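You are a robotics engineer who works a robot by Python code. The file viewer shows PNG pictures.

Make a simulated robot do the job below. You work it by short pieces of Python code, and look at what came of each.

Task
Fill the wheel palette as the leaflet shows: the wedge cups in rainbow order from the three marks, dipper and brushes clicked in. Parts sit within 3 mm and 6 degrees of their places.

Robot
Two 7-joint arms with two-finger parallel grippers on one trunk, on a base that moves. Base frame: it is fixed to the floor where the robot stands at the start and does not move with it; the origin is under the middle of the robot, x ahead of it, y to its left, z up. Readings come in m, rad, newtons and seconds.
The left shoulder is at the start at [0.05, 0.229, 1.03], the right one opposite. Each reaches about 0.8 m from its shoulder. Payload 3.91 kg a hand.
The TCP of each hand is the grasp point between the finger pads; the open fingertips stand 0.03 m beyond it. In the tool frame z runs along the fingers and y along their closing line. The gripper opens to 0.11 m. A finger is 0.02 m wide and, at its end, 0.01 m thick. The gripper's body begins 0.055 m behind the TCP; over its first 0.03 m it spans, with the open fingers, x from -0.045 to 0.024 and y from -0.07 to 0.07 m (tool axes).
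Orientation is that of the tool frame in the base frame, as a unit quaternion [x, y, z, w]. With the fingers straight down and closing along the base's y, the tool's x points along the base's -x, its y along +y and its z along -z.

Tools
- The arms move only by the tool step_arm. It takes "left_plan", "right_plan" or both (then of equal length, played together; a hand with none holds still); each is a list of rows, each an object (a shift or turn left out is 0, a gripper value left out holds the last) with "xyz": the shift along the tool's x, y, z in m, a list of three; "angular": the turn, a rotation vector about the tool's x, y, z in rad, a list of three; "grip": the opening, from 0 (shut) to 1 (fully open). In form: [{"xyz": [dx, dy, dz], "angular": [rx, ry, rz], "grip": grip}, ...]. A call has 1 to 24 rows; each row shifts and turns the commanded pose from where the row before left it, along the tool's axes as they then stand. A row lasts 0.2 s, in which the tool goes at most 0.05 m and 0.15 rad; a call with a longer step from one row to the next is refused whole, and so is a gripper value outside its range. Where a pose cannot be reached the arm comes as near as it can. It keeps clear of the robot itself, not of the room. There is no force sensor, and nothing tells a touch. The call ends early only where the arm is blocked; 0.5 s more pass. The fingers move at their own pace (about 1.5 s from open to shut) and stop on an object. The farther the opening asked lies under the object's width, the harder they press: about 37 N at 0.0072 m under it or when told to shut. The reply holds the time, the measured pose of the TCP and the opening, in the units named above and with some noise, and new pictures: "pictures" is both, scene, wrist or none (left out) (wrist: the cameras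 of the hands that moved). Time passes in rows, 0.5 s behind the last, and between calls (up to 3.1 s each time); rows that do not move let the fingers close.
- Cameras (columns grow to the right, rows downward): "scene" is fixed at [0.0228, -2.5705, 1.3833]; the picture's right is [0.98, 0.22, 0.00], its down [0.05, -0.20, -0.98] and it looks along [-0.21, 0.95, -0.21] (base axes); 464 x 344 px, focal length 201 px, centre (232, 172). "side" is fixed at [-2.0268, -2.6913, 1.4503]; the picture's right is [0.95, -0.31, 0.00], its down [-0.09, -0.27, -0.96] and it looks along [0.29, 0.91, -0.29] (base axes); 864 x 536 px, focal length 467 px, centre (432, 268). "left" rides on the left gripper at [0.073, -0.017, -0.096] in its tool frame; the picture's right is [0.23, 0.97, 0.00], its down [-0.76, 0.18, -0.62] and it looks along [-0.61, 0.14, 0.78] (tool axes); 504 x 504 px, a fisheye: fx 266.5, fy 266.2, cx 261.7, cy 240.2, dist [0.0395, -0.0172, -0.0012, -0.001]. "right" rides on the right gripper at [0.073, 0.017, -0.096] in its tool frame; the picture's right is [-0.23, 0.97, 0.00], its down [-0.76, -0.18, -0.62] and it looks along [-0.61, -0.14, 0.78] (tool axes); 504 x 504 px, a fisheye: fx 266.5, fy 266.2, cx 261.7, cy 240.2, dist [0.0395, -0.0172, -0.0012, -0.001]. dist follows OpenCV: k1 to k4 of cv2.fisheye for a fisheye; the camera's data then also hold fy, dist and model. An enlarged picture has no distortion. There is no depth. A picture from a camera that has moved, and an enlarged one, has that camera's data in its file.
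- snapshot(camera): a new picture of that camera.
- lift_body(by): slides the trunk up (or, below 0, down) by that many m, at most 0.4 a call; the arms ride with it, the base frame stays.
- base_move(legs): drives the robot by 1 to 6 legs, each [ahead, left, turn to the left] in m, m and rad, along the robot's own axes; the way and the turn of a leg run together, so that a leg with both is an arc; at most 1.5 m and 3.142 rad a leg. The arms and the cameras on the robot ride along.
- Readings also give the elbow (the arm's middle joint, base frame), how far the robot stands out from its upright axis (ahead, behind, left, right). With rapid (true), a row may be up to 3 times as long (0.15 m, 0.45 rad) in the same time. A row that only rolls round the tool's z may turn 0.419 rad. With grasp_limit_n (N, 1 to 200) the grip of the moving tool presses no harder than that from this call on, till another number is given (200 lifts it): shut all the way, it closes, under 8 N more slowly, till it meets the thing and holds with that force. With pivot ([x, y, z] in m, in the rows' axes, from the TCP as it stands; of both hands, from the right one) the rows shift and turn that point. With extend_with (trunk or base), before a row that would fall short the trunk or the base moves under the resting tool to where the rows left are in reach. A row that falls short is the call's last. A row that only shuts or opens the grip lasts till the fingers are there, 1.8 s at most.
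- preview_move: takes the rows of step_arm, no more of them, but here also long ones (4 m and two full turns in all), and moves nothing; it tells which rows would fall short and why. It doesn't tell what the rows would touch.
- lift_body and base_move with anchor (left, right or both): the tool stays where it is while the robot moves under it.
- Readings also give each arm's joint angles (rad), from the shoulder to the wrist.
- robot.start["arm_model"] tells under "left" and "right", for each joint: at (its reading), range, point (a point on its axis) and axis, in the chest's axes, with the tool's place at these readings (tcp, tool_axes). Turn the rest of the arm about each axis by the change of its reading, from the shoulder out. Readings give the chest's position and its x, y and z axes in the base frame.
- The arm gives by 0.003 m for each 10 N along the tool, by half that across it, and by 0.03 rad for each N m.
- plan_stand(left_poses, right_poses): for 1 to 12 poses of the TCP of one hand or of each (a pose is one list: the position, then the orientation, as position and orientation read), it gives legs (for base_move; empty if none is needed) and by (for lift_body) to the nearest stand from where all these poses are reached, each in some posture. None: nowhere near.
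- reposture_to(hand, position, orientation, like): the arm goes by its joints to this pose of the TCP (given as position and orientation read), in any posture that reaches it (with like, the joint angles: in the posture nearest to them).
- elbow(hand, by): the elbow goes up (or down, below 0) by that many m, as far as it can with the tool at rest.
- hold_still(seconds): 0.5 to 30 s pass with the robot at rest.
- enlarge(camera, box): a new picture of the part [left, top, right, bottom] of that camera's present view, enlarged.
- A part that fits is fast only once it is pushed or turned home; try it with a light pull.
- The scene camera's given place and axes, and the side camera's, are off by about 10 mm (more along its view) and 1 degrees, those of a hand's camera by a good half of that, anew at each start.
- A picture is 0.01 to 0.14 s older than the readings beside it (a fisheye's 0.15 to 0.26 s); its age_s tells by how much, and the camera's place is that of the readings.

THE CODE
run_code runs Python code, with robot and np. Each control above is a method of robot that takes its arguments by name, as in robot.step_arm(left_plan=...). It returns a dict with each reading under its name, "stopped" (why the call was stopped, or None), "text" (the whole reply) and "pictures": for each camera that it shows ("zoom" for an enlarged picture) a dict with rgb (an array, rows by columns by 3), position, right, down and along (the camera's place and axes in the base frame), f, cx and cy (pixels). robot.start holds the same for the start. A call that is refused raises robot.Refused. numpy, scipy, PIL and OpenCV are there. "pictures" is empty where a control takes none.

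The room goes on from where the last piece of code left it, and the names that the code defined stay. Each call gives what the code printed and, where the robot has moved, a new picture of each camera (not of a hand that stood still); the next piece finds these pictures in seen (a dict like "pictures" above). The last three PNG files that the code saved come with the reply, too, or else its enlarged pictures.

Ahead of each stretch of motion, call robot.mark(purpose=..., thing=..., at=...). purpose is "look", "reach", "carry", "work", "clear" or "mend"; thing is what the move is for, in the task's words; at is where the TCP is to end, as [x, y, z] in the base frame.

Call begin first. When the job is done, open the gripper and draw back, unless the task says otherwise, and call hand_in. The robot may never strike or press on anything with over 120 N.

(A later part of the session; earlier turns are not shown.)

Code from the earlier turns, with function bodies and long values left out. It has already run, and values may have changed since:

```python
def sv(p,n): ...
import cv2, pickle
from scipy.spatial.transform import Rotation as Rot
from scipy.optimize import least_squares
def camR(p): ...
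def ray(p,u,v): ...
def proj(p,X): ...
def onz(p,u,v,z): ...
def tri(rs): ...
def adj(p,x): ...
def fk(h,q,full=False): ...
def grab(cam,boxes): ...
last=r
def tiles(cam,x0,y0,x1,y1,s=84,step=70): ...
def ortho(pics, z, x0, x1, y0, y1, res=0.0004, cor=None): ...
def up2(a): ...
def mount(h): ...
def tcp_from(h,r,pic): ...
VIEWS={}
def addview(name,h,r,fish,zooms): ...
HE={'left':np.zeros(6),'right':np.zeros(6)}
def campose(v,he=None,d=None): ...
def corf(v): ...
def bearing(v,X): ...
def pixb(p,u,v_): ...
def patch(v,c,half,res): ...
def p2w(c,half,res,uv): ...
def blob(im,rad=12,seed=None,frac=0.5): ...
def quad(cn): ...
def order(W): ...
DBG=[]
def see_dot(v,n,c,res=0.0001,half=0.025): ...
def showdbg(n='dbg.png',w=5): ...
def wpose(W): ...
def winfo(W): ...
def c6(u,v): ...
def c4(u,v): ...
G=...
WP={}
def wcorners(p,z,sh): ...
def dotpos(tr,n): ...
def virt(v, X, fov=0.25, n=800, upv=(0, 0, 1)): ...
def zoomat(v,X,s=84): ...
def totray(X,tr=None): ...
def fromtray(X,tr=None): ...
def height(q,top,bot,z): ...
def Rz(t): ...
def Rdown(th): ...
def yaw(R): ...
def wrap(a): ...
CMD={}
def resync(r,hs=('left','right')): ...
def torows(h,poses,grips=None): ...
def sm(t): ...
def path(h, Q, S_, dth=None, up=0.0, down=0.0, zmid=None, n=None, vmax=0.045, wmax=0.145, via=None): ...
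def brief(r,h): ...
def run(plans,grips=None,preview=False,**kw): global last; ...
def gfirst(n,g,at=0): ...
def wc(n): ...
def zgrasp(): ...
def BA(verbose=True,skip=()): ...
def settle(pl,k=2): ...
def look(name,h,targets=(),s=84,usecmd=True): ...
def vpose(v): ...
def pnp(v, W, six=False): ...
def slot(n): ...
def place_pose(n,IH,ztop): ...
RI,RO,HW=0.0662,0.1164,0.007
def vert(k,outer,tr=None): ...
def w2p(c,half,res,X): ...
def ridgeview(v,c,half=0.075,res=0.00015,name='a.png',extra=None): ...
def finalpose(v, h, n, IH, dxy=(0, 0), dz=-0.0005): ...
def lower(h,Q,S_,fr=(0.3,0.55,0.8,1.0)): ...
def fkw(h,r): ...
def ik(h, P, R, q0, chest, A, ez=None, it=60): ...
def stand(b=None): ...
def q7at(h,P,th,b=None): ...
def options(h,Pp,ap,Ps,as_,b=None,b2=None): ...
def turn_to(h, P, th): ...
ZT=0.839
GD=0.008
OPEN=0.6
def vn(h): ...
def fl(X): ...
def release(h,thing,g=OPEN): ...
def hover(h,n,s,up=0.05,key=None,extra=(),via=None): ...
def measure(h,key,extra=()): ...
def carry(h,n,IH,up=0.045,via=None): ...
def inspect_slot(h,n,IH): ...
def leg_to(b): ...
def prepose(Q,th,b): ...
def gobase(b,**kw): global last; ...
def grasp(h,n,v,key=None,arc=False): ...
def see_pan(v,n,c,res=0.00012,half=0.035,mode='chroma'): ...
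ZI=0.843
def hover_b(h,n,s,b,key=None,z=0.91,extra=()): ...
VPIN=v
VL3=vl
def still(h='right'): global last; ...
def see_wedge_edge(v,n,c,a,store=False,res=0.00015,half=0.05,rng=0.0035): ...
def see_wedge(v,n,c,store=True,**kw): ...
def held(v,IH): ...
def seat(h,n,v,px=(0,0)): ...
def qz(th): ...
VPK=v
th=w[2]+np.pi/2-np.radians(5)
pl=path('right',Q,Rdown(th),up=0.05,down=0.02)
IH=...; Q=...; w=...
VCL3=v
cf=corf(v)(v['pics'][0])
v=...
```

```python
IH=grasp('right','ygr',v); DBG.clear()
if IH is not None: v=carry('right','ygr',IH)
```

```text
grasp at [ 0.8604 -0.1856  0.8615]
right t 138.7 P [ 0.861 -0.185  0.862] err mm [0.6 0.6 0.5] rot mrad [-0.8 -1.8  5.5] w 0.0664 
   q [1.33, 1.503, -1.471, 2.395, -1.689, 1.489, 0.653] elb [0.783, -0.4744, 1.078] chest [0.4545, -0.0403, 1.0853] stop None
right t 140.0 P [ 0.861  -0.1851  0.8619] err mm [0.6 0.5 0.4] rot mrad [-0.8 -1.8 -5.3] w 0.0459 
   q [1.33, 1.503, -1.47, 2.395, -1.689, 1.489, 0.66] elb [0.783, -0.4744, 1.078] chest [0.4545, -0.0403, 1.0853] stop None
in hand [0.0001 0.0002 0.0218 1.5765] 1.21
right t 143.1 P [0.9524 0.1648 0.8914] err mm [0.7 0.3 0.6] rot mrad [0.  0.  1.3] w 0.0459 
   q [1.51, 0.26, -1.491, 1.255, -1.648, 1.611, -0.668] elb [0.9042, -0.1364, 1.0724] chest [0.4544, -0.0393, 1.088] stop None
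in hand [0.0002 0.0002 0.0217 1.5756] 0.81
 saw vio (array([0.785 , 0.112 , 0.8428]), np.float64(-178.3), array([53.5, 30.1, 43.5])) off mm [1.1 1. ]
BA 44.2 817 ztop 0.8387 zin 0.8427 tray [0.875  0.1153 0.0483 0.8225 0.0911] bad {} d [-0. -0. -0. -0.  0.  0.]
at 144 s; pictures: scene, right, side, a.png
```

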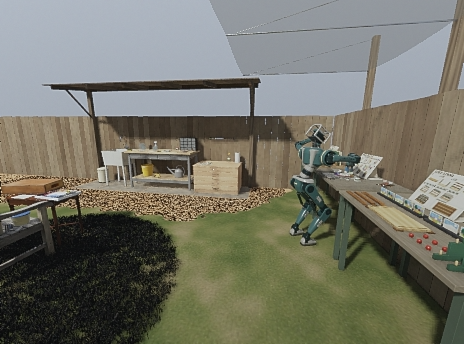

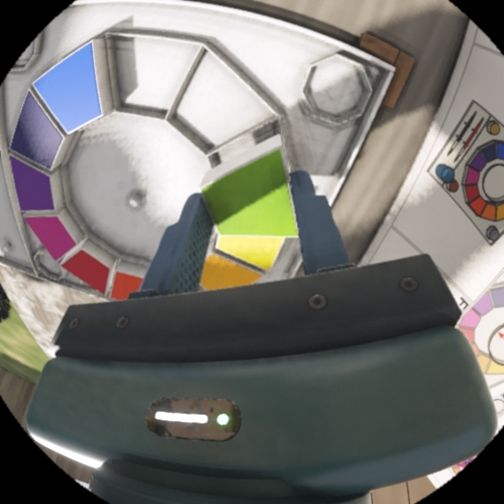

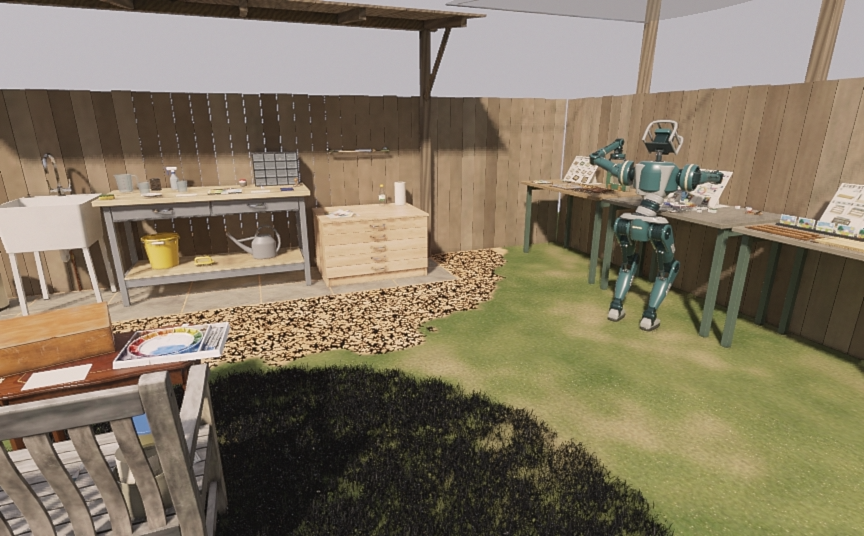

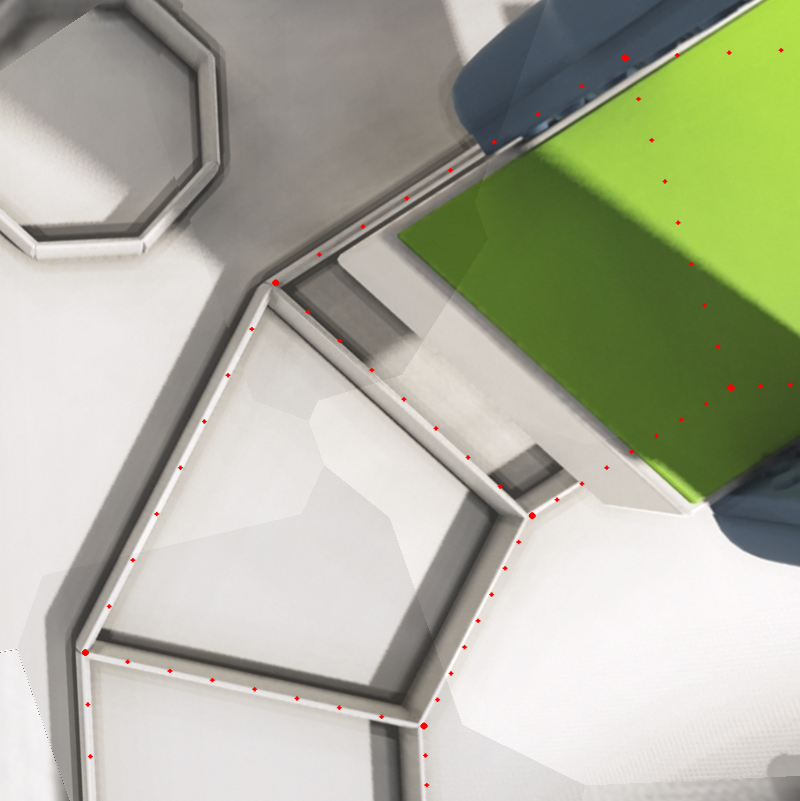

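```python
VPK2=v; zoomat(v,onz(corf(v)(v['pics'][0]),335,90,0.83),110)
if seat('right','ygr',v,(-5,0)):
    v=hover('right','gr',-1); showdbg()
```

```text
step mm [ -0.5   0.9 -27.9] turn deg 0.02
right t 144.8 P [0.9522 0.1659 0.8642] err mm [0.8 0.5 1.2] rot mrad [ 3.5 -1.9 -2.1] w 0.0459 
   q [1.468, 0.253, -1.513, 1.244, -1.676, 1.566, -0.668] elb [0.8996, -0.1315, 1.0593] chest [0.4543, -0.0395, 1.0881] stop None
slip mm [-0.  0. -0.] top z 0.8425
right t 145.6 P [0.95   0.1656 0.864 ] err mm [-1.4  0.2  1. ] rot mrad [ 3.5 -1.9 -2.1] w 0.0661 
   q [1.468, 0.253, -1.515, 1.246, -1.677, 1.564, -0.668] elb [0.8963, -0.1287, 1.0588] chest [0.4545, -0.0393, 1.088] stop None
right t 148.1 P [ 0.9548 -0.1196  0.8882] err mm [-0.2 -1.6 -0.8] rot mrad [ 4.4 -0.8 -2.8] w 0.0661 
   q [1.484, 1.178, -1.475, 1.998, -1.595, 1.593, -0.541] elb [0.8538, -0.4035, 1.0711] chest [0.455, -0.0392, 1.0809] stop None
gr (array([ 0.9556, -0.1174,  0.8387]), np.float64(-164.4), array([53.5, 30.4, 43.3])) shift mm [0.6 0.6]
BA 44.8 835 ztop 0.8387 zin 0.8427 tray [0.8751 0.1154 0.0483 0.8224 0.0911] bad {} d [-0.1  0.1 -0.1 -0.5 -0.4  0.2]
at 149 s; pictures: scene, right, side, b.png, dbg.png
```

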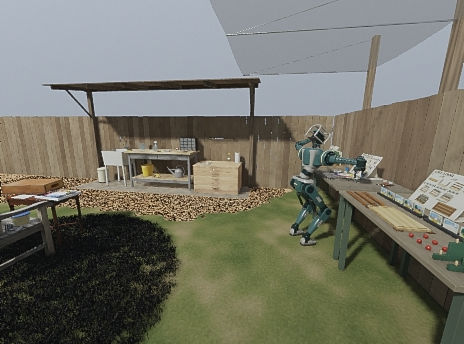

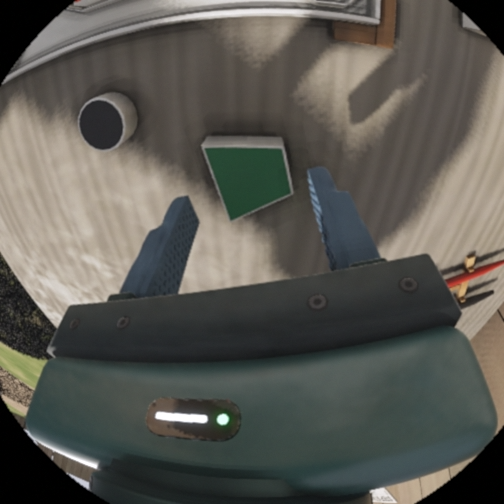

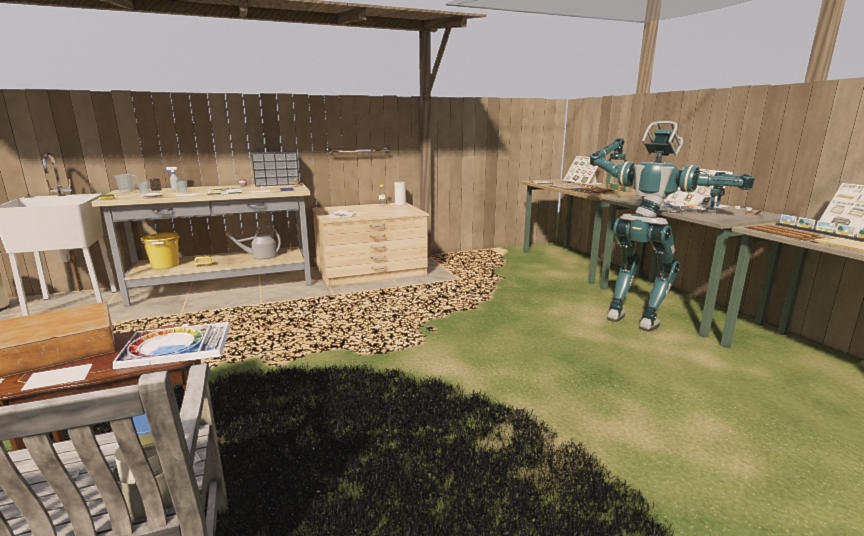

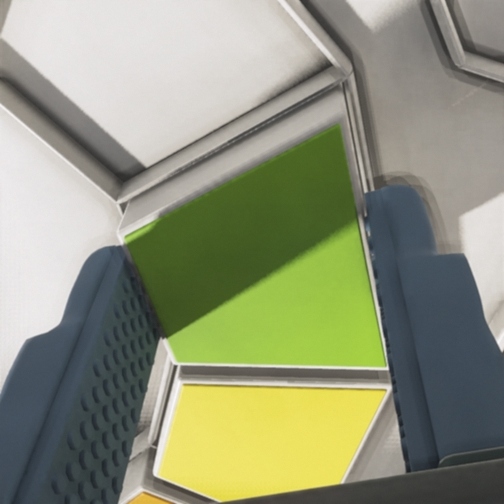

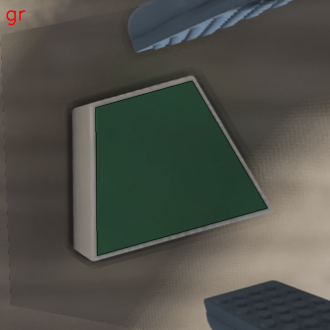

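```python
IH=grasp('right','gr',v); DBG.clear()
if IH is not None: v=carry('right','gr',IH)
```

```text
grasp at [ 0.9554 -0.1169  0.8608]
right t 149.7 P [ 0.9553 -0.1166  0.8606] err mm [-0.1  0.3 -0.2] rot mrad [ 2.2 -1.7  2.5] w 0.0661 
   q [1.424, 1.164, -1.52, 1.984, -1.658, 1.515, -0.546] elb [0.857, -0.3979, 1.0697] chest [0.455, -0.0393, 1.0875] stop None
right t 151.1 P [ 0.9554 -0.1166  0.8605] err mm [ 0.   0.3 -0.3] rot mrad [ 2.2 -1.7  2.5] w 0.0459 
   q [1.424, 1.162, -1.52, 1.984, -1.658, 1.515, -0.546] elb [0.857, -0.3979, 1.0697] chest [0.4551, -0.0393, 1.0875] stop None
in hand [-0.0008  0.0001  0.022  -1.5721] 0.43
right t 155.5 P [0.9177 0.1966 0.8899] err mm [ 0.1  0.3 -1.1] rot mrad [ 1.5 -2.4 -0.5] w 0.0459 
   q [1.491, 0.159, -1.494, 1.237, -1.672, 1.604, 2.026] elb [0.8917, -0.1044, 1.0708] chest [0.4542, -0.0382, 1.0942] stop None
in hand [-0.0007  0.0001  0.0219 -1.572 ] 0.8
 saw yel (array([0.9664, 0.1199, 0.8427]), np.float64(2.5), array([53.9, 30.6, 43.7])) off mm [0.2 0.2]
 saw mag (array([0.7979, 0.0647, 0.8427]), np.float64(-147.0), array([54. , 30.5, 44. ])) off mm [-0.4 -1.3]
 saw ygr (array([0.9516, 0.1647, 0.8427]), np.float64(32.6), array([53.7, 30.4, 43.5])) off mm [-0.3 -0.1]
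BA 46.2 877 ztop 0.8386 zin 0.8428 tray [0.8751 0.1154 0.0482 0.8224 0.0911] bad {} d [ 0.4 -0.3 -0.2 -0.1  0.2 -0.5]
at 156 s; pictures: scene, right, side, a.png
```

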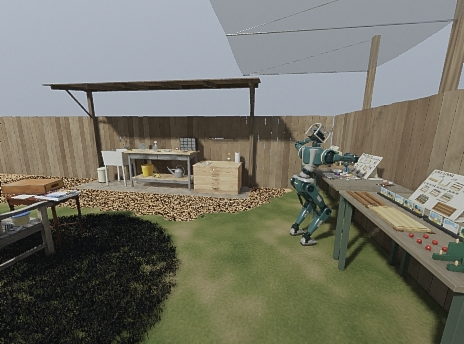

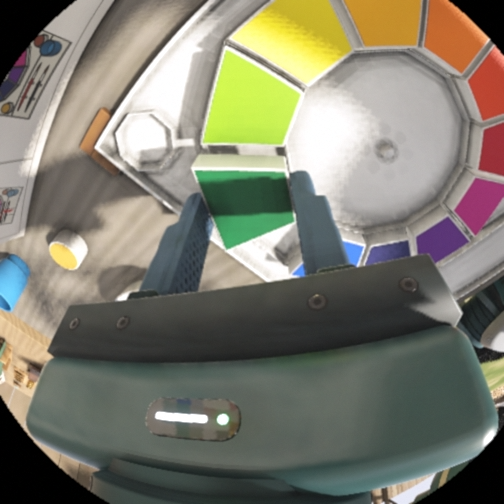

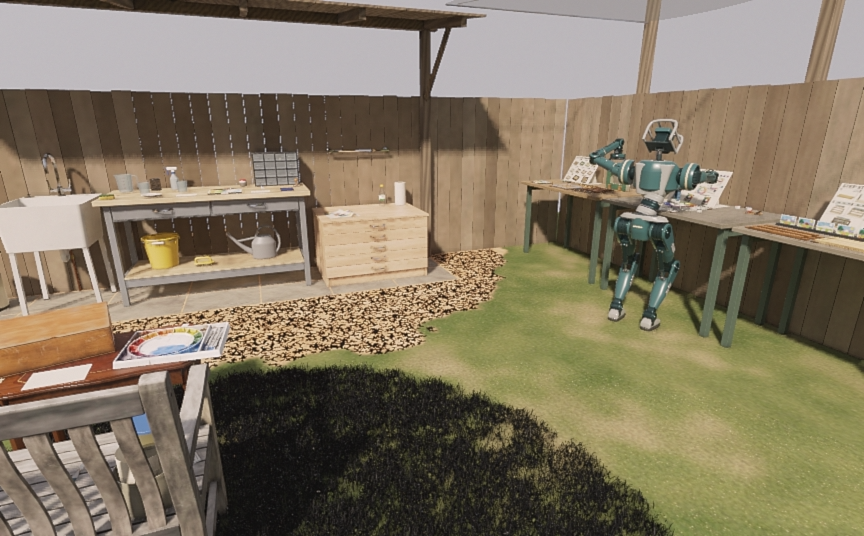

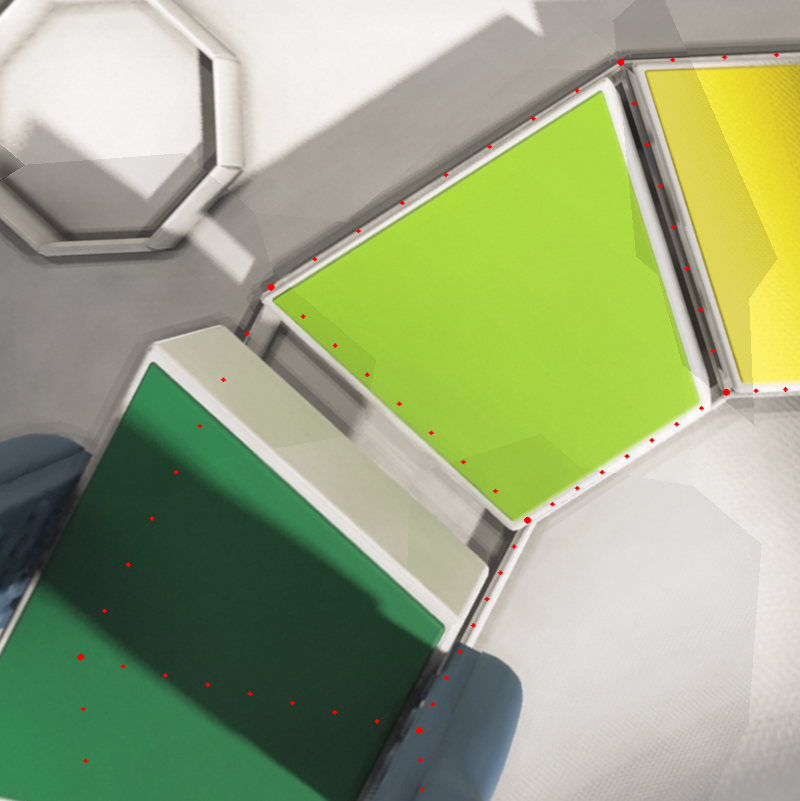

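```python
VPK3=v; zoomat(v,onz(corf(v)(v['pics'][0]),143,140,0.83),110); zoomat(v,onz(corf(v)(v['pics'][0]),386,150,0.83),70)
seat('right','gr',v,(1,0))
def tview(v,c,half,res,z):
    # tray-aligned top view (up = tray x, left = tray y) on the plane z above the tray floor
    n=int(round(2*half/res)); a=c[0]+half-(np.arange(n))*res; b=c[1]+half-(np.arange(n))*res
    Gd=fromtray(np.stack(list(np.meshgrid(a,b,indexing='ij'))+[np.full((n,n),z)],-1))
    out=np.zeros((n,n,3),np.uint8); best=np.full((n,n),-1.); cf=corf(v)
    for p in v['pics']:
        q=cf(p); uv=proj(q,Gd).astype(np.float32); H,W=p['rgb'].shape[:2]
        m=np.minimum(np.minimum(uv[...,0],W-1-uv[...,0]),np.minimum(uv[...,1],H-1-uv[...,1])); m[(Gd-q['position'])@camR(q)[:,2]<=0]=-1
        m=np.where(m>0,0.01,-1) if p.get('model')=='fisheye' else np.where(m>0,m+p['f']/4,-1); s=(m>best)&(m>0)
        if s.any(): im=cv2.remap(p['rgb'],uv[...,0]-.5,uv[...,1]-.5,cv2.INTER_CUBIC); out[s]=im[s]; best[s]=m[s]
    return out
def cross(im,col=(255,0,0)):
    im=im.copy(); n=im.shape[0]//2; cv2.drawMarker(im,(n,n),col,cv2.MARKER_CROSS,14,1); return im
def octa(im,r,res):
    n=im.shape[0]/2
    for k in range(8):
        a=np.radians(22.5+45*k); cv2.circle(im,(int(16*(n+r/res*np.cos(a))),int(16*(n+r/res*np.sin(a)))),32,(255,0,0),-1,cv2.LINE_AA,4)
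    return im
a=0.1115; ims=[octa(cross(tview(vv,c,0.035,0.00015,HW)),0.0215,0.00015) for vv,c in [(VPK2,(a,a)),(VPK3,(a,a)),(VPK,(a,-a)),(VPIN,(-a,-a)),(VCL3,(-a,a)),(VIEWS['L1'],(-a,a))]]
sv(np.vstack([np.hstack(ims[:3]),np.hstack(ims[3:])]),'a.png')
```

```text
step mm [ -0.3   0.4 -26.1] turn deg -0.06
right t 157.3 P [0.9172 0.1956 0.8646] err mm [-0.2 -0.9 -0. ] rot mrad [1.2 2.6 4.1] w 0.0459 
   q [1.452, 0.154, -1.513, 1.22, -1.693, 1.567, 2.014] elb [0.8918, -0.1027, 1.0591] chest [0.4541, -0.0382, 1.0942] stop None
slip mm [-0.1  0.   0. ] top z 0.8427
right t 158.0 P [0.9171 0.1957 0.8646] err mm [-0.3 -0.8 -0. ] rot mrad [1.2 2.6 4.1] w 0.0658 
   q [1.452, 0.154, -1.513, 1.222, -1.693, 1.567, 2.016] elb [0.8918, -0.1027, 1.0591] chest [0.4542, -0.0381, 1.0942] stop None
at 158 s; pictures: scene, right, side, b.png, a.png
```

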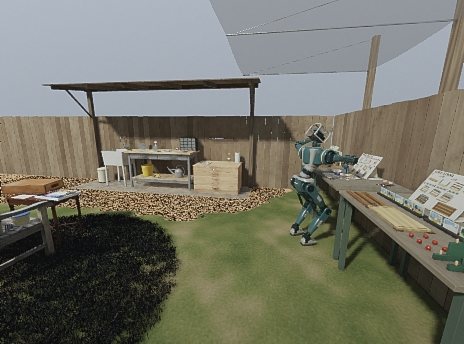

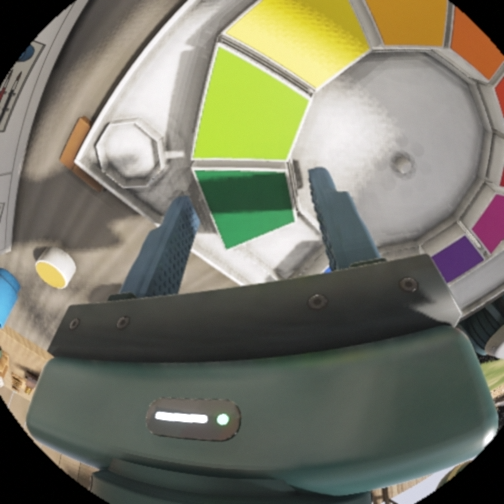

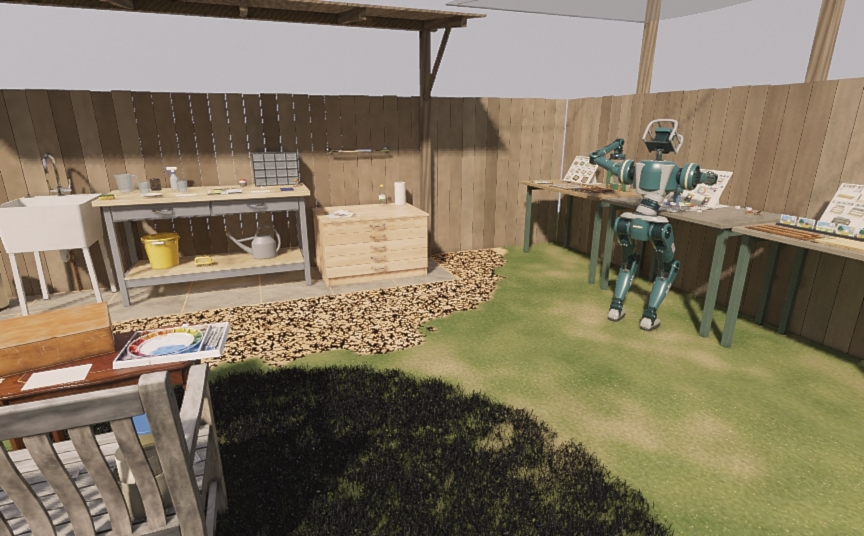

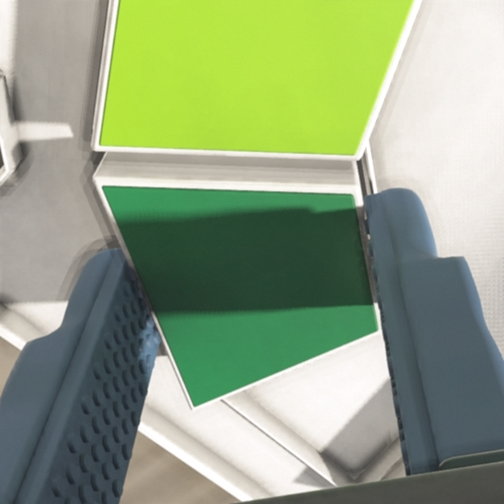

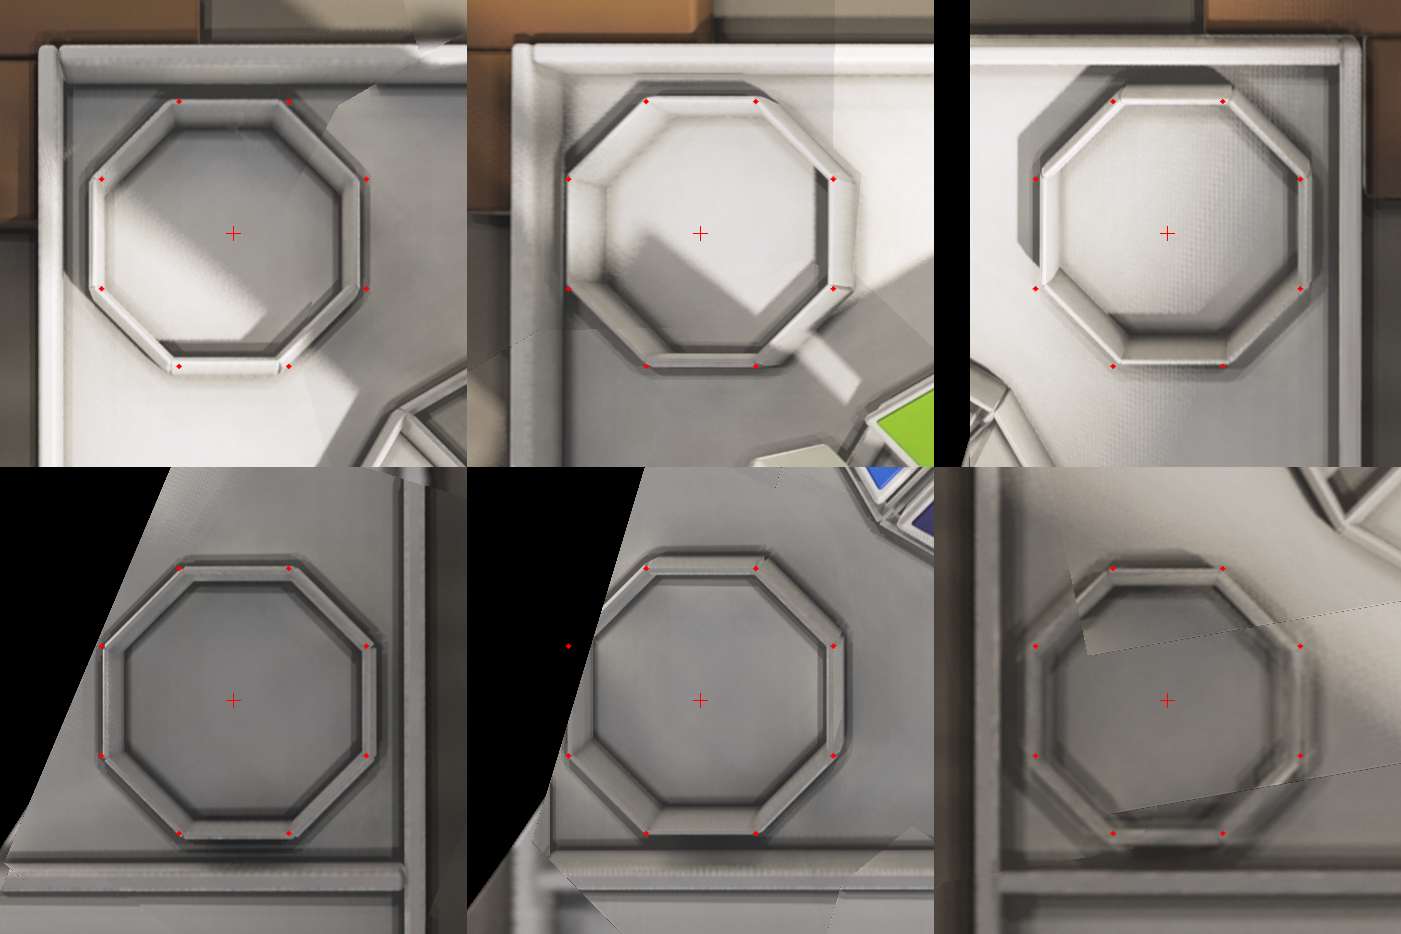

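```python
PA=0.112
LEAF=np.array([[1.035,0.4215,0.82],[1.088,0.002,0.82],[1.237,0.020,1.082],[1.185,0.440,1.082]])
uu,ww=np.meshgrid(np.linspace(0,1,85),np.linspace(0,1,60)); LP=((1-ww)[...,None]*((1-uu)[...,None]*LEAF[0]+uu[...,None]*LEAF[1])+ww[...,None]*((1-uu)[...,None]*LEAF[3]+uu[...,None]*LEAF[2])).reshape(-1,3)
LP=np.vstack([LP,[[1.21+0.05*(1-u),0.443*u+0.02*(1-u),z] for u in np.linspace(0,1,60) for z in np.linspace(0.82,1.05,30)]])
def clear(h,P,R):
    L=(LP-P)@R; box=lambda lo,hi:np.linalg.norm(np.maximum(np.maximum(np.array(lo)-L,L-np.array(hi)),0),axis=1).min()
    cam=np.linalg.norm(L-mount(h)[0]-[0.008,0,-0.012],axis=1).min()-0.03
    return min(box([-0.045,-0.072,-0.135],[0.03,0.072,-0.055]),box([-0.05,-0.05,-0.24],[0.05,0.05,-0.13]),box([-0.011,-0.05,-0.055],[0.011,0.05,0.03]),cam)
def Rt(th,phi): return Rdown(th)@Rot.from_euler('y',-phi).as_matrix()
w=WP['teal']; th=w[2]-np.pi/2
for phi in (0,10,16,20):
    R=Rt(th,np.radians(phi)); P=np.r_[w[:2],ZT-0.0075]-R@[0,0,0.03]; print(phi,[round(clear('left',P-R@[0,0,d],R),3) for d in (0,0.03,0.06)],[round(clear('left',P+[0,0,d],R),3) for d in (0.03,0.06)])
PHI=np.radians(16); D_=(0.443,0.25,-0.55)
Qp,tp=prepose([1.15,0.56,0.97],th,D_); print(Qp,np.degrees(tp),leg_to(D_))
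ch,A=stand(); Qr=ch+A@[0.38,-0.32,0]; Qr[2]=0.98
pl=path('left',Qp,Rt(tp,PHI),n=12); pr=path('right',Qr,Rdown(np.radians(127)),up=0.05,n=12)
run({'left':pl,'right':pr},preview=True)
R=Rt(th,PHI); cb,Ab=stand(D_); print(ik('left',np.r_[w[:2],ZT-0.0075]-R@[0,0,0.03],R,[1.6,0.6,-1.65,1.0,1.55,-1.5,-1],cb,Ab,ez=1.09))
```

```text
0 [np.float64(0.0), np.float64(0.0), np.float64(0.0)] [np.float64(0.0), np.float64(0.0)]
10 [np.float64(0.02), np.float64(0.02), np.float64(0.02)] [np.float64(0.015), np.float64(0.01)]
16 [np.float64(0.031), np.float64(0.031), np.float64(0.036)] [np.float64(0.024), np.float64(0.02)]
20 [np.float64(0.037), np.float64(0.038), np.float64(0.046)] [np.float64(0.029), np.float64(0.026)]
[0.553  0.7275 0.97  ] -10.277077527296976 [-0.022355230578121502, 0.3006185162083247, -1.0292566645888503]
12 rows every row is in reach
(array([ 1.5752,  1.1621, -1.8159,  0.7883,  1.9963, -1.269 , -1.1067]), np.float64(1.5176171544871014e-08), array([0.8702, 0.5813, 1.09  ]))
at 158 s; pictures: scene, side
```

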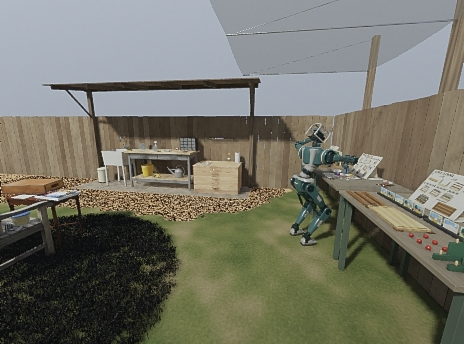

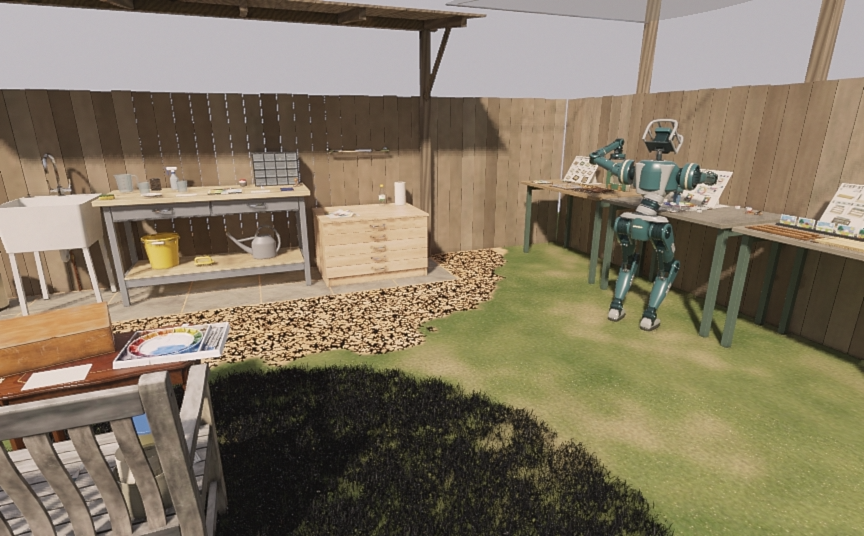

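```python
cf=corf(VL3)(VL3['pics'][0]); print([onz(cf,*uv,0.83) for uv in [(445,285),(470,262),(500,335)]])
ch,A=stand(); h0=np.arctan2(A[1,0],A[0,0]); lg=leg_to(D_); body=A.T@(Qp-ch); mx=[]
for f in np.linspace(0.01,1,8):
    d=lg[2]*f; V=np.array([[np.sin(d),-(1-np.cos(d))],[1-np.cos(d),np.sin(d)]])/d; c=ch[:2]+A[:2,:2]@V@np.array(lg[:2])*f; P=np.r_[c,ch[2]]+Rz(h0+d)@body; R=Rz(d)@Rt(tp,PHI)
    print(c,P,(P+R@mount('left')[0]),round(clear('left',P,R),3))
sv(np.hstack([robot.enlarge(camera='left',box=[330,180,504,354])['pictures']['zoom']['rgb'],VL3['pics'][0]['rgb']]),'a.png')
```

```text
[array([1.0809, 0.9634, 0.83  ]), array([1.   , 0.986, 0.83 ]), array([1.3101, 1.5661, 0.83  ])]
[ 0.4526 -0.0355] [0.5593 0.729  0.97  ] [0.4612 0.7306 1.0422] 0.546
[0.4333 0.0024] [0.6498 0.7435 0.97  ] [0.5529 0.7592 1.0422] 0.485
[0.4197 0.0428] [0.7414 0.7446 0.97  ] [0.6478 0.7742 1.0422] 0.422
[0.4121 0.0847] [0.8322 0.7324 0.97  ] [0.7439 0.7753 1.0422] 0.36
[0.4107 0.1273] [0.9202 0.7072 0.97  ] [0.8391 0.7624 1.0422] 0.295
[0.4155 0.1696] [1.0037 0.6695 0.97  ] [0.9315 0.7359 1.0422] 0.228
[0.4263 0.2108] [1.0809 0.6201 0.97  ] [1.019  0.6963 1.0422] 0.159
[0.443 0.25 ] [1.15 0.56 0.97] [1.0999 0.6443 1.0422] 0.089
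at 158 s; pictures: a.png
```

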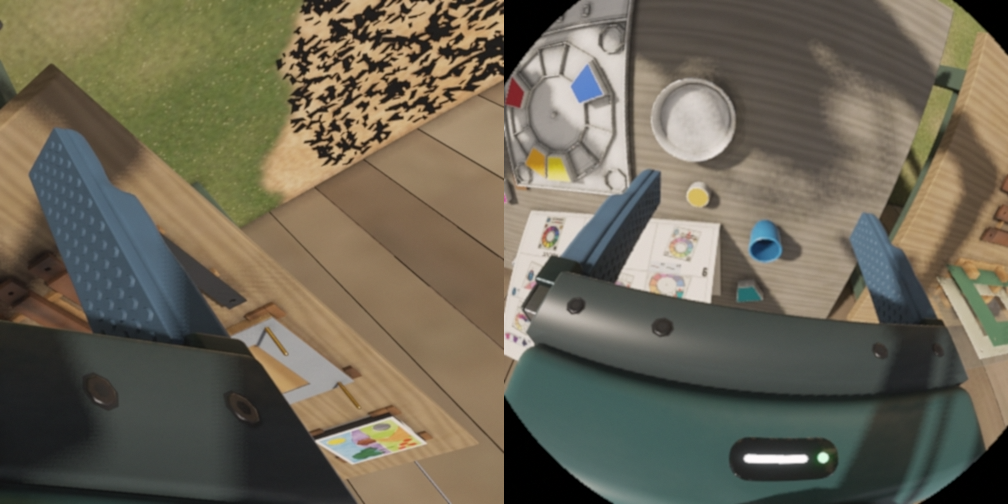

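```python
def gobase(b,**kw):
    global last
    old={h:CMD[h][1] for h in CMD}; last=robot.base_move(legs=[leg_to(b)],**kw)
    for h in ('left','right'):
        Rm=Rot.from_quat(last[h+'_orientation']).as_matrix(); Rp=Rz(wrap(yaw(Rm)-yaw(old[h])))@old[h]
        CMD[h]=(np.array(last[h+'_position']),Rot.from_matrix([Rm,Rp]).mean().as_matrix())
    print('base',last['chest position'],last['robot x, y, heading'],last['stopped'],'R',last['right_position'],'L',last['left_position'],'t',last['time_s'])
    if last['stopped']: raise RuntimeError(last['text'])
robot.mark(purpose='reach',thing='teal wedge cup',at=[1.181,0.504,0.860])
run({'left':pl,'right':pr},{'left':gfirst(12,OPEN,2),'right':gfirst(12,0.5,4)})
gobase(D_)
v=measure('left','teal'); showdbg(); VD=v
if v is not None:
    v['pics']+=tiles('left',40,100,400,290,s=100,step=80)
```

```text
left t 161.2 P [0.5532 0.7295 0.9704] err mm [0.2 2.  0.4] rot mrad [ 2.4 -3.1  1.8] w 0.0663 
   q [2.054, 1.326, -2.039, 0.922, 1.906, -1.508, -1.084] elb [0.3338, 0.491, 1.1304] chest [0.4541, -0.0399, 1.0958] stop None
right t 161.2 P [ 0.9381 -0.1462  0.9776] err mm [-0.8  0.6 -2.4] rot mrad [ 6.3 -0.9  3.1] w 0.0552 
   q [1.557, 1.257, -1.302, 2.059, -1.454, 1.791, 2.218] elb [0.8365, -0.4244, 1.0983] chest [0.4541, -0.0399, 1.0958] stop None
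base [0.4347, 0.2363, 1.0949] [0.4355, 0.2401, -0.478] stopped in leg 1: the robot was blocked (the scanner: something stands in the base's way); the commanded pose is now the measured one R [0.6237, -0.2213, 0.9796] L [1.1196, 0.5949, 0.9703] t 168.6
Traceback (most recent call last):
  File "code61", line 12, in <module>
    gobase(D_)
    ~~~~~~^^^^
  File "code61", line 9, in gobase
    if last['stopped']: raise RuntimeError(last['text'])
                        ^^^^^^^^^^^^^^^^^^^^^^^^^^^^^^^^
RuntimeError: time_s: 168.6
left_position: [1.1196, 0.5949, 0.9703]
left_orientation: [0.534, 0.834, -0.075, 0.118]
left_grip_width: 0.0663
left_joint angles: [2.056, 1.326, -2.04, 0.923, 1.906, -1.508, -1.084]
left_elbow: [0.7976, 0.6402, 1.1306]
right_position: [0.6237, -0.2213, 0.9796]
right_orientation: [-0.588, 0.809, -0.001, 0.003]
right_grip_width: 0.0552
right_joint angles: [1.559, 1.255, -1.302, 2.059, -1.454, 1.792, 2.218]
right_elbow: [0.342, -0.2999, 1.0938]
trunk travel left (down, up): [-0.315, 0.188]
robot x, y, heading: [0.4355, 0.2401, -0.478]
stands out: [0.482, 0.295, 0.718, 0.583]
chest position: [0.4347, 0.2363, 1.0949]
chest axes: [[0.8862, -0.4633, 0.0], [0.4633, 0.8862, 0.0], [0.0, 0.0, 1.0]]
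stopped in leg 1: the robot was blocked (the scanner: something stands in the base's way); the commanded pose is now the measured one
at 169 s; pictures: scene, right, left, side
```

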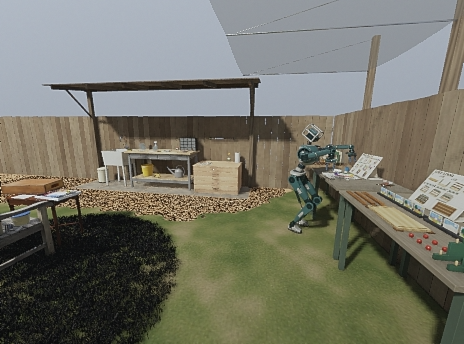

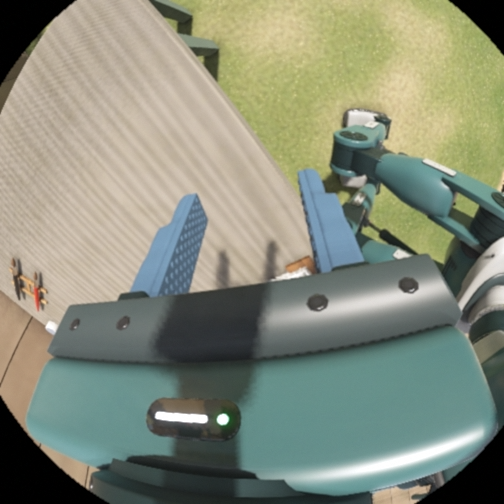

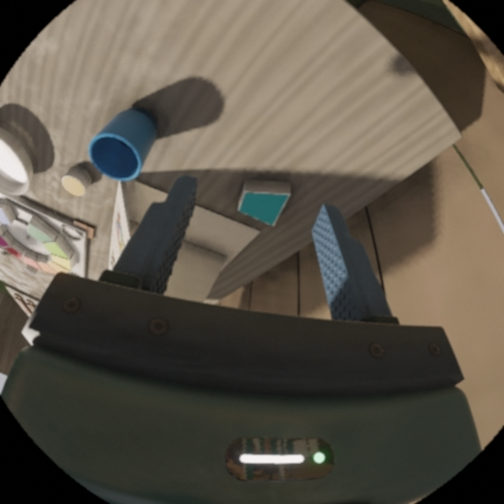

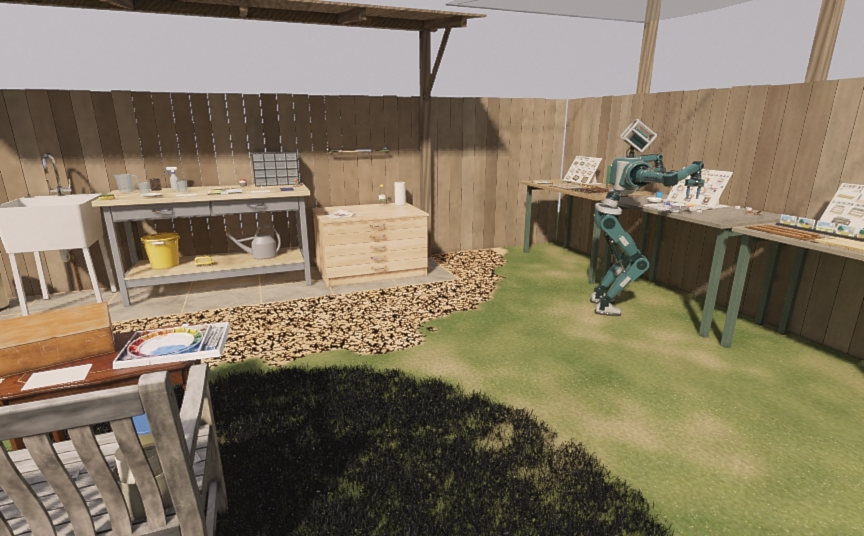

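```python
v=measure('left','teal'); showdbg(); VD=v
v['pics']+=tiles('left',0,90,300,290,s=100,step=80)
print(WP['teal'],HE['left'])
w=WP['teal']; th=w[2]-np.pi/2; RT=Rt(th,PHI); PG=np.r_[w[:2],ZT-0.0075]-RT@[0,0,0.03]; print(PG)
pl=path('left',PG-RT@[0,0,0.03],RT,vmax=0.035); pl2=pl+[(PG,RT)]
print([round(clear('left',*p),3) for p in pl2]); run({'left':pl2},preview=True)
im=v['pics'][0]['rgb'].copy(); cf=corf(v)(v['pics'][0])
for X in [LEAF[0]+(LEAF[3]-LEAF[0])*t for t in np.linspace(0,1,12)]+[[1.21,0.443,z] for z in np.linspace(0.82,1.0,8)]:
    cv2.circle(im,tuple(proj(cf,X).round().astype(int)),1,(255,0,0),-1)
sv(cv2.resize(im[60:340,0:340],None,fx=3,fy=3,interpolation=cv2.INTER_CUBIC),'a.png')
```

```text
teal (array([1.1861, 0.4966, 0.8386]), np.float64(20.7), array([53.2, 30.1, 43.1])) shift mm [-1.3  0.1]
BA 46.6 895 ztop 0.8386 zin 0.8428 tray [0.875  0.1153 0.0485 0.8224 0.0911] bad {} d [-0.1 -0.2  0.1  0.2  0.1  0.2]
[1.1865 0.4964 0.3622] [ 0.0031  0.0026  0.0031 -0.0003  0.0023  0.0029]
[1.1836 0.5041 0.8603]
[np.float64(0.118), np.float64(0.096), np.float64(0.074), np.float64(0.053), np.float64(0.035), np.float64(0.03), np.float64(0.03)]
7 rows every row is in reach
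at 169 s; pictures: scene, side, dbg.png, a.png
```

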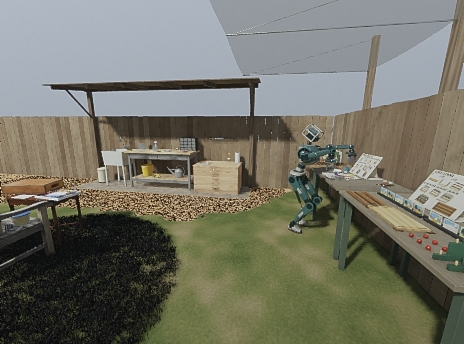

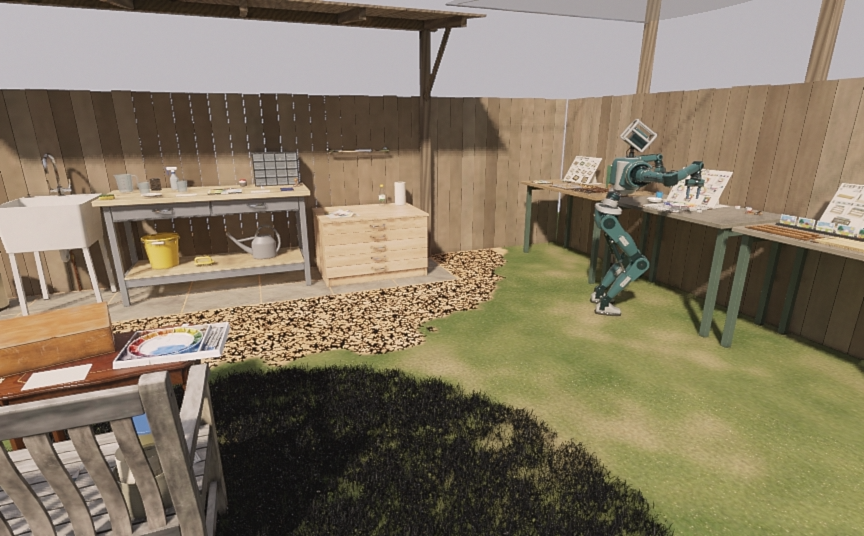

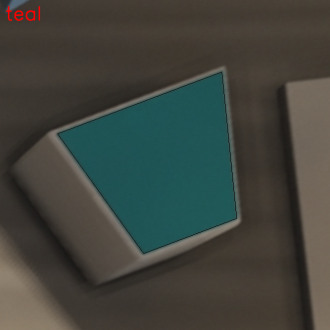

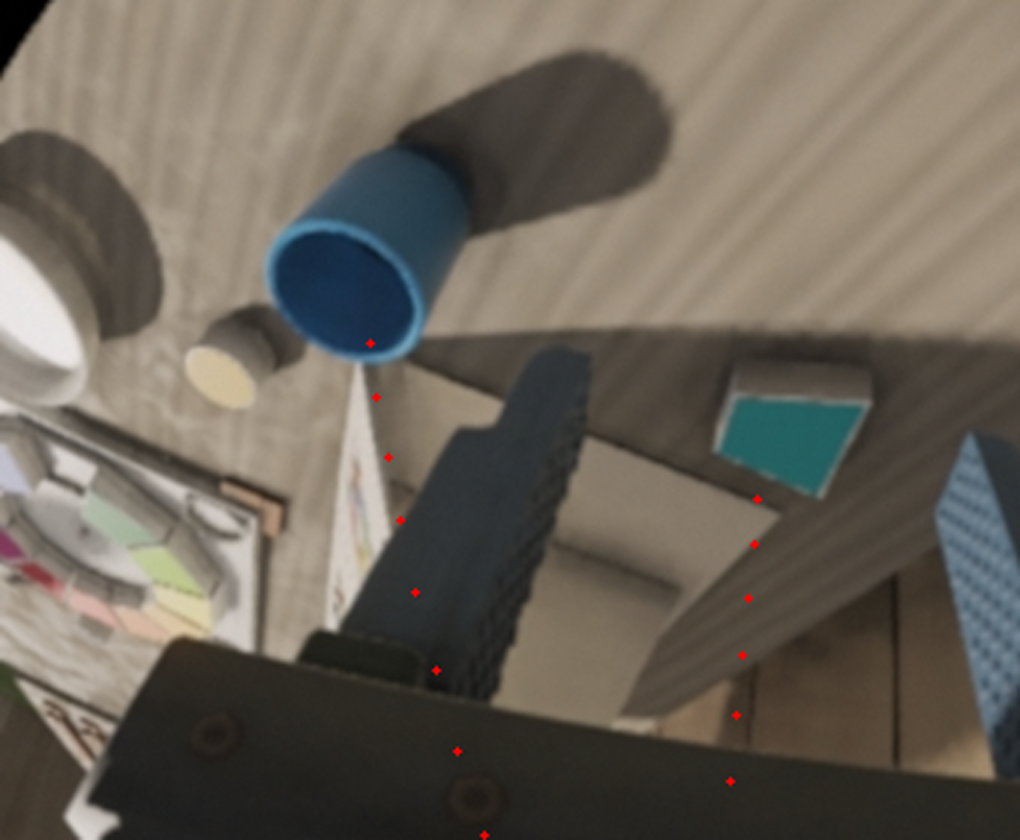

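```python
def pnpw(v,W):
    b=bearing(v,W); o,Rc=campose(v); c,a=wpose(W)
    def f(x):
        e=(wcorners([x[0],x[1],x[3]],x[2],G['shape'])-o)@Rc; return (e/np.linalg.norm(e,axis=1,keepdims=True)-b).ravel()*1000
    so=least_squares(f,np.r_[c,a]); return so.x,np.abs(so.fun).max()
robot.mark(purpose='reach',thing='teal wedge cup',at=fl(PG))
run({'left':pl}); still('left'); v=measure('left','teal')
if v is not None:
    P,R=vpose(v); w=WP['teal']; RT=Rt(w[2]-np.pi/2,PHI); Q=CMD['left'][0]+np.r_[w[:2],G['ztop']-0.0075]-RT@[0,0,0.03]-P; S_=Rz(wrap(yaw(RT)-yaw(R)))@CMD['left'][1]; P0=CMD['left'][0]
    r=run({'left':[(P0+(Q-P0)*f,S_) for f in (0.3,0.7,0.93,1.0)]})
    v=look(vn('left'),'left',[wc('teal')],170); W=see_wedge(v,'teal',wc('teal'),store=False)
    if W is not None and np.linalg.norm(W.mean(0)[:2]-w[:2])<0.005 and r['left_position'][2]-Q[2]<0.004:
        r=run({'left':[CMD['left']]},{'left':[0.0]},grasp_limit_n=20)
        v=look(vn('left'),'left',[wc('teal')],170); W=see_wedge(v,'teal',wc('teal'),store=False); x,e=pnpw(v,W); P,R=vpose(v); print(x,e,R.T@(x[:3]-P),x[3]-yaw(R)); sv(v['pics'][1],'a.png')
showdbg()
```

```text
left t 170.1 P [1.1817 0.5107 0.89  ] err mm [ 1.  -1.1  0.8] rot mrad [-0.5 -0.7  1.3] w 0.0663 
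   q [1.663, 0.991, -1.963, 0.574, 2.128, -1.339, -1.218] elb [0.8653, 0.5519, 1.1042] chest [0.4348, 0.2363, 1.0949] stop None
teal (array([1.1864, 0.4968, 0.8386]), np.float64(20.8), array([53.7, 30.4, 43.4])) shift mm [-0.2  0.4]
BA 46.8 913 ztop 0.8385 zin 0.8427 tray [0.875  0.1154 0.0486 0.8223 0.0911] bad {} d [ 0.  -0.  -0.   0.1 -0.2  0. ]
left t 171.7 P [1.1826 0.505  0.8608] err mm [-0.2  0.1  0.4] rot mrad [-0.  -2.4  2.2] w 0.0663 
   q [1.583, 0.972, -1.934, 0.557, 2.145, -1.288, -1.232] elb [0.8687, 0.5443, 1.0905] chest [0.4347, 0.2363, 1.0949] stop None
left t 173.2 P [1.1827 0.5047 0.8609] err mm [-0.1 -0.2  0.5] rot mrad [-0.  -2.4  2.2] w 0.0459 
   q [1.583, 0.972, -1.934, 0.559, 2.145, -1.286, -1.232] elb [0.8687, 0.5443, 1.0905] chest [0.4347, 0.2363, 1.0948] stop None
[1.1864 0.497  0.8395 0.3651] 0.7531495521043846 [-0.0026 -0.0002  0.0218] 1.5726324272555499
at 173 s; pictures: scene, left, side, a.png, dbg.png
```

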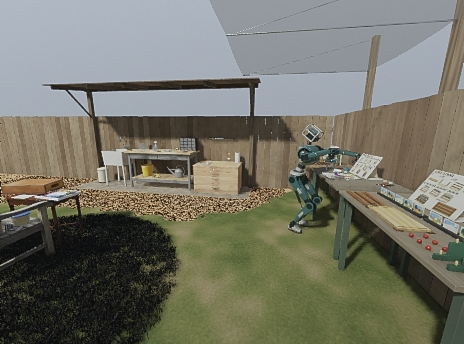

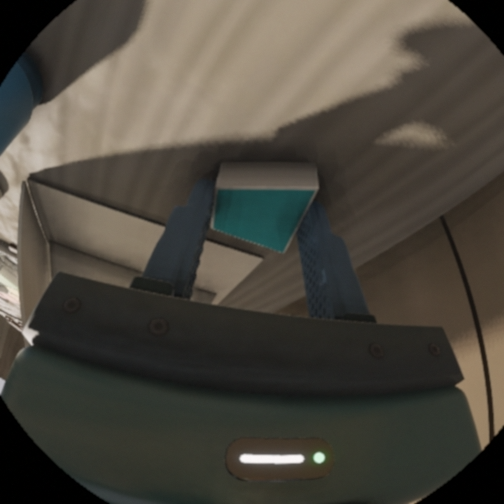

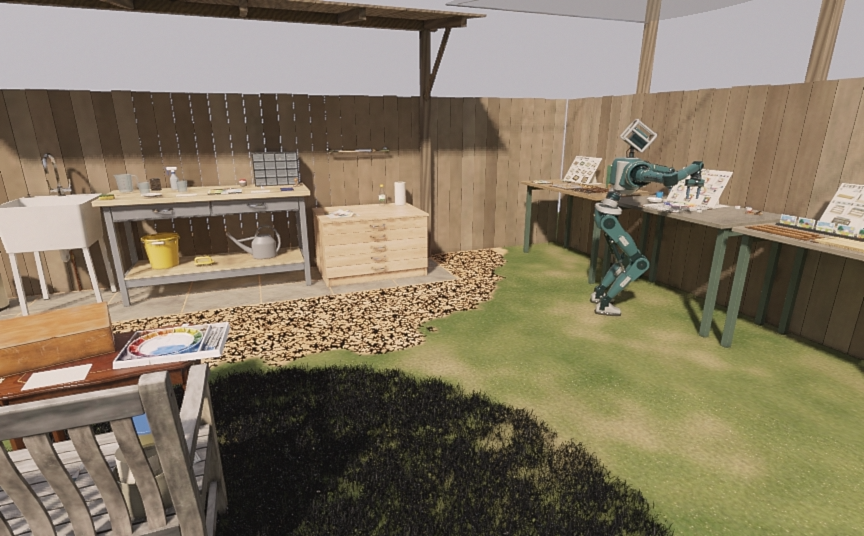

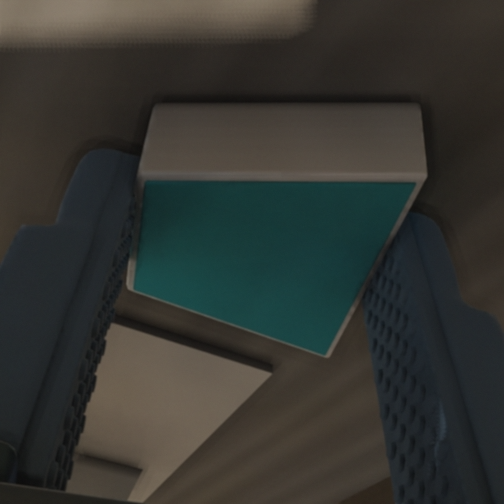

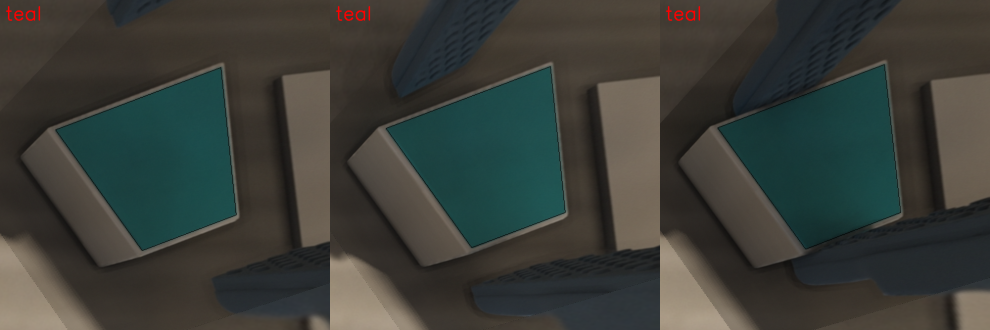

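```python
OFF=R.T@(x[:3]-P); DA=x[3]-yaw(R)
s=slot('teal'); RS=Rt(s[2]-DA,PHI); Q=np.r_[s[:2],ZI+0.026]-RS@OFF
P0,R0=CMD['left']
pre=[(P0-R0@[0,0,0.012],R0),(P0-R0@[0,0,0.04]+[-0.003,0.004,0],R0)]
sav=CMD['left']; CMD['left']=pre[-1]
pl=pre+path('left',Q,RS,down=0.025,via=[[1.13,0.55,0.95],[1.02,0.50,0.955],[0.93,0.37,0.94]]); CMD['left']=sav
print(np.array([np.r_[p,np.degrees(yaw(R_)),clear('left',p,R_)] for p,R_ in pl]))
r=run({'left':pl},preview=True)
if 'every row' in r['text'] and min(clear('left',*p) for p in pl)>0.025:
    robot.mark(purpose='carry',thing='teal wedge cup',at=fl(Q-[0,0,0.026]))
    run({'left':pl}); still('left')
    v=look(vn('left'),'left',[np.r_[s[:2],ZI+0.026]],150)
```

```text
[[  1.1816   0.508    0.8719 -69.2788   0.0308]
 [  1.1759   0.5192   0.8988 -69.2788   0.0357]
 [  1.1625   0.5282   0.9137 -66.3201   0.0443]
 [  1.138    0.5444   0.9408 -60.9234   0.068 ]
 [  1.1026   0.5376   0.9512 -55.075    0.0681]
 [  1.0663   0.521    0.9529 -49.6956   0.0674]
 [  1.0301   0.5043   0.9545 -44.3055   0.0768]
 [  1.0031   0.4756   0.9522 -38.8185   0.0767]
 [  0.9805   0.4429   0.9484 -33.4391   0.0764]
 [  0.9578   0.4102   0.9446 -28.0596   0.0836]
 [  0.9354   0.3774   0.9408 -22.6776   0.1022]
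 [  0.9183   0.3418   0.9356 -17.2825   0.121 ]
 [  0.9031   0.3053   0.9298 -11.9031   0.1383]
 [  0.888    0.2688   0.9241  -6.5236   0.1559]
 [  0.8729   0.2322   0.9183  -1.1442   0.1745]
 [  0.8626   0.2074   0.9051   2.5146   0.1848]
 [  0.8621   0.2063   0.8893   2.6781   0.1811]]
17 rows every row is in reach
left t 177.1 P [0.8627 0.2086 0.889 ] err mm [ 0.6  2.3 -0.3] rot mrad [-1.8 -5.7 -4.6] w 0.0459 
   q [1.908, 0.735, -2.032, 2.215, 1.367, -1.351, 2.009] elb [0.879, 0.4815, 1.1689] chest [0.4347, 0.2363, 1.0952] stop None
at 178 s; pictures: scene, left, side, 566_zoom.png
```

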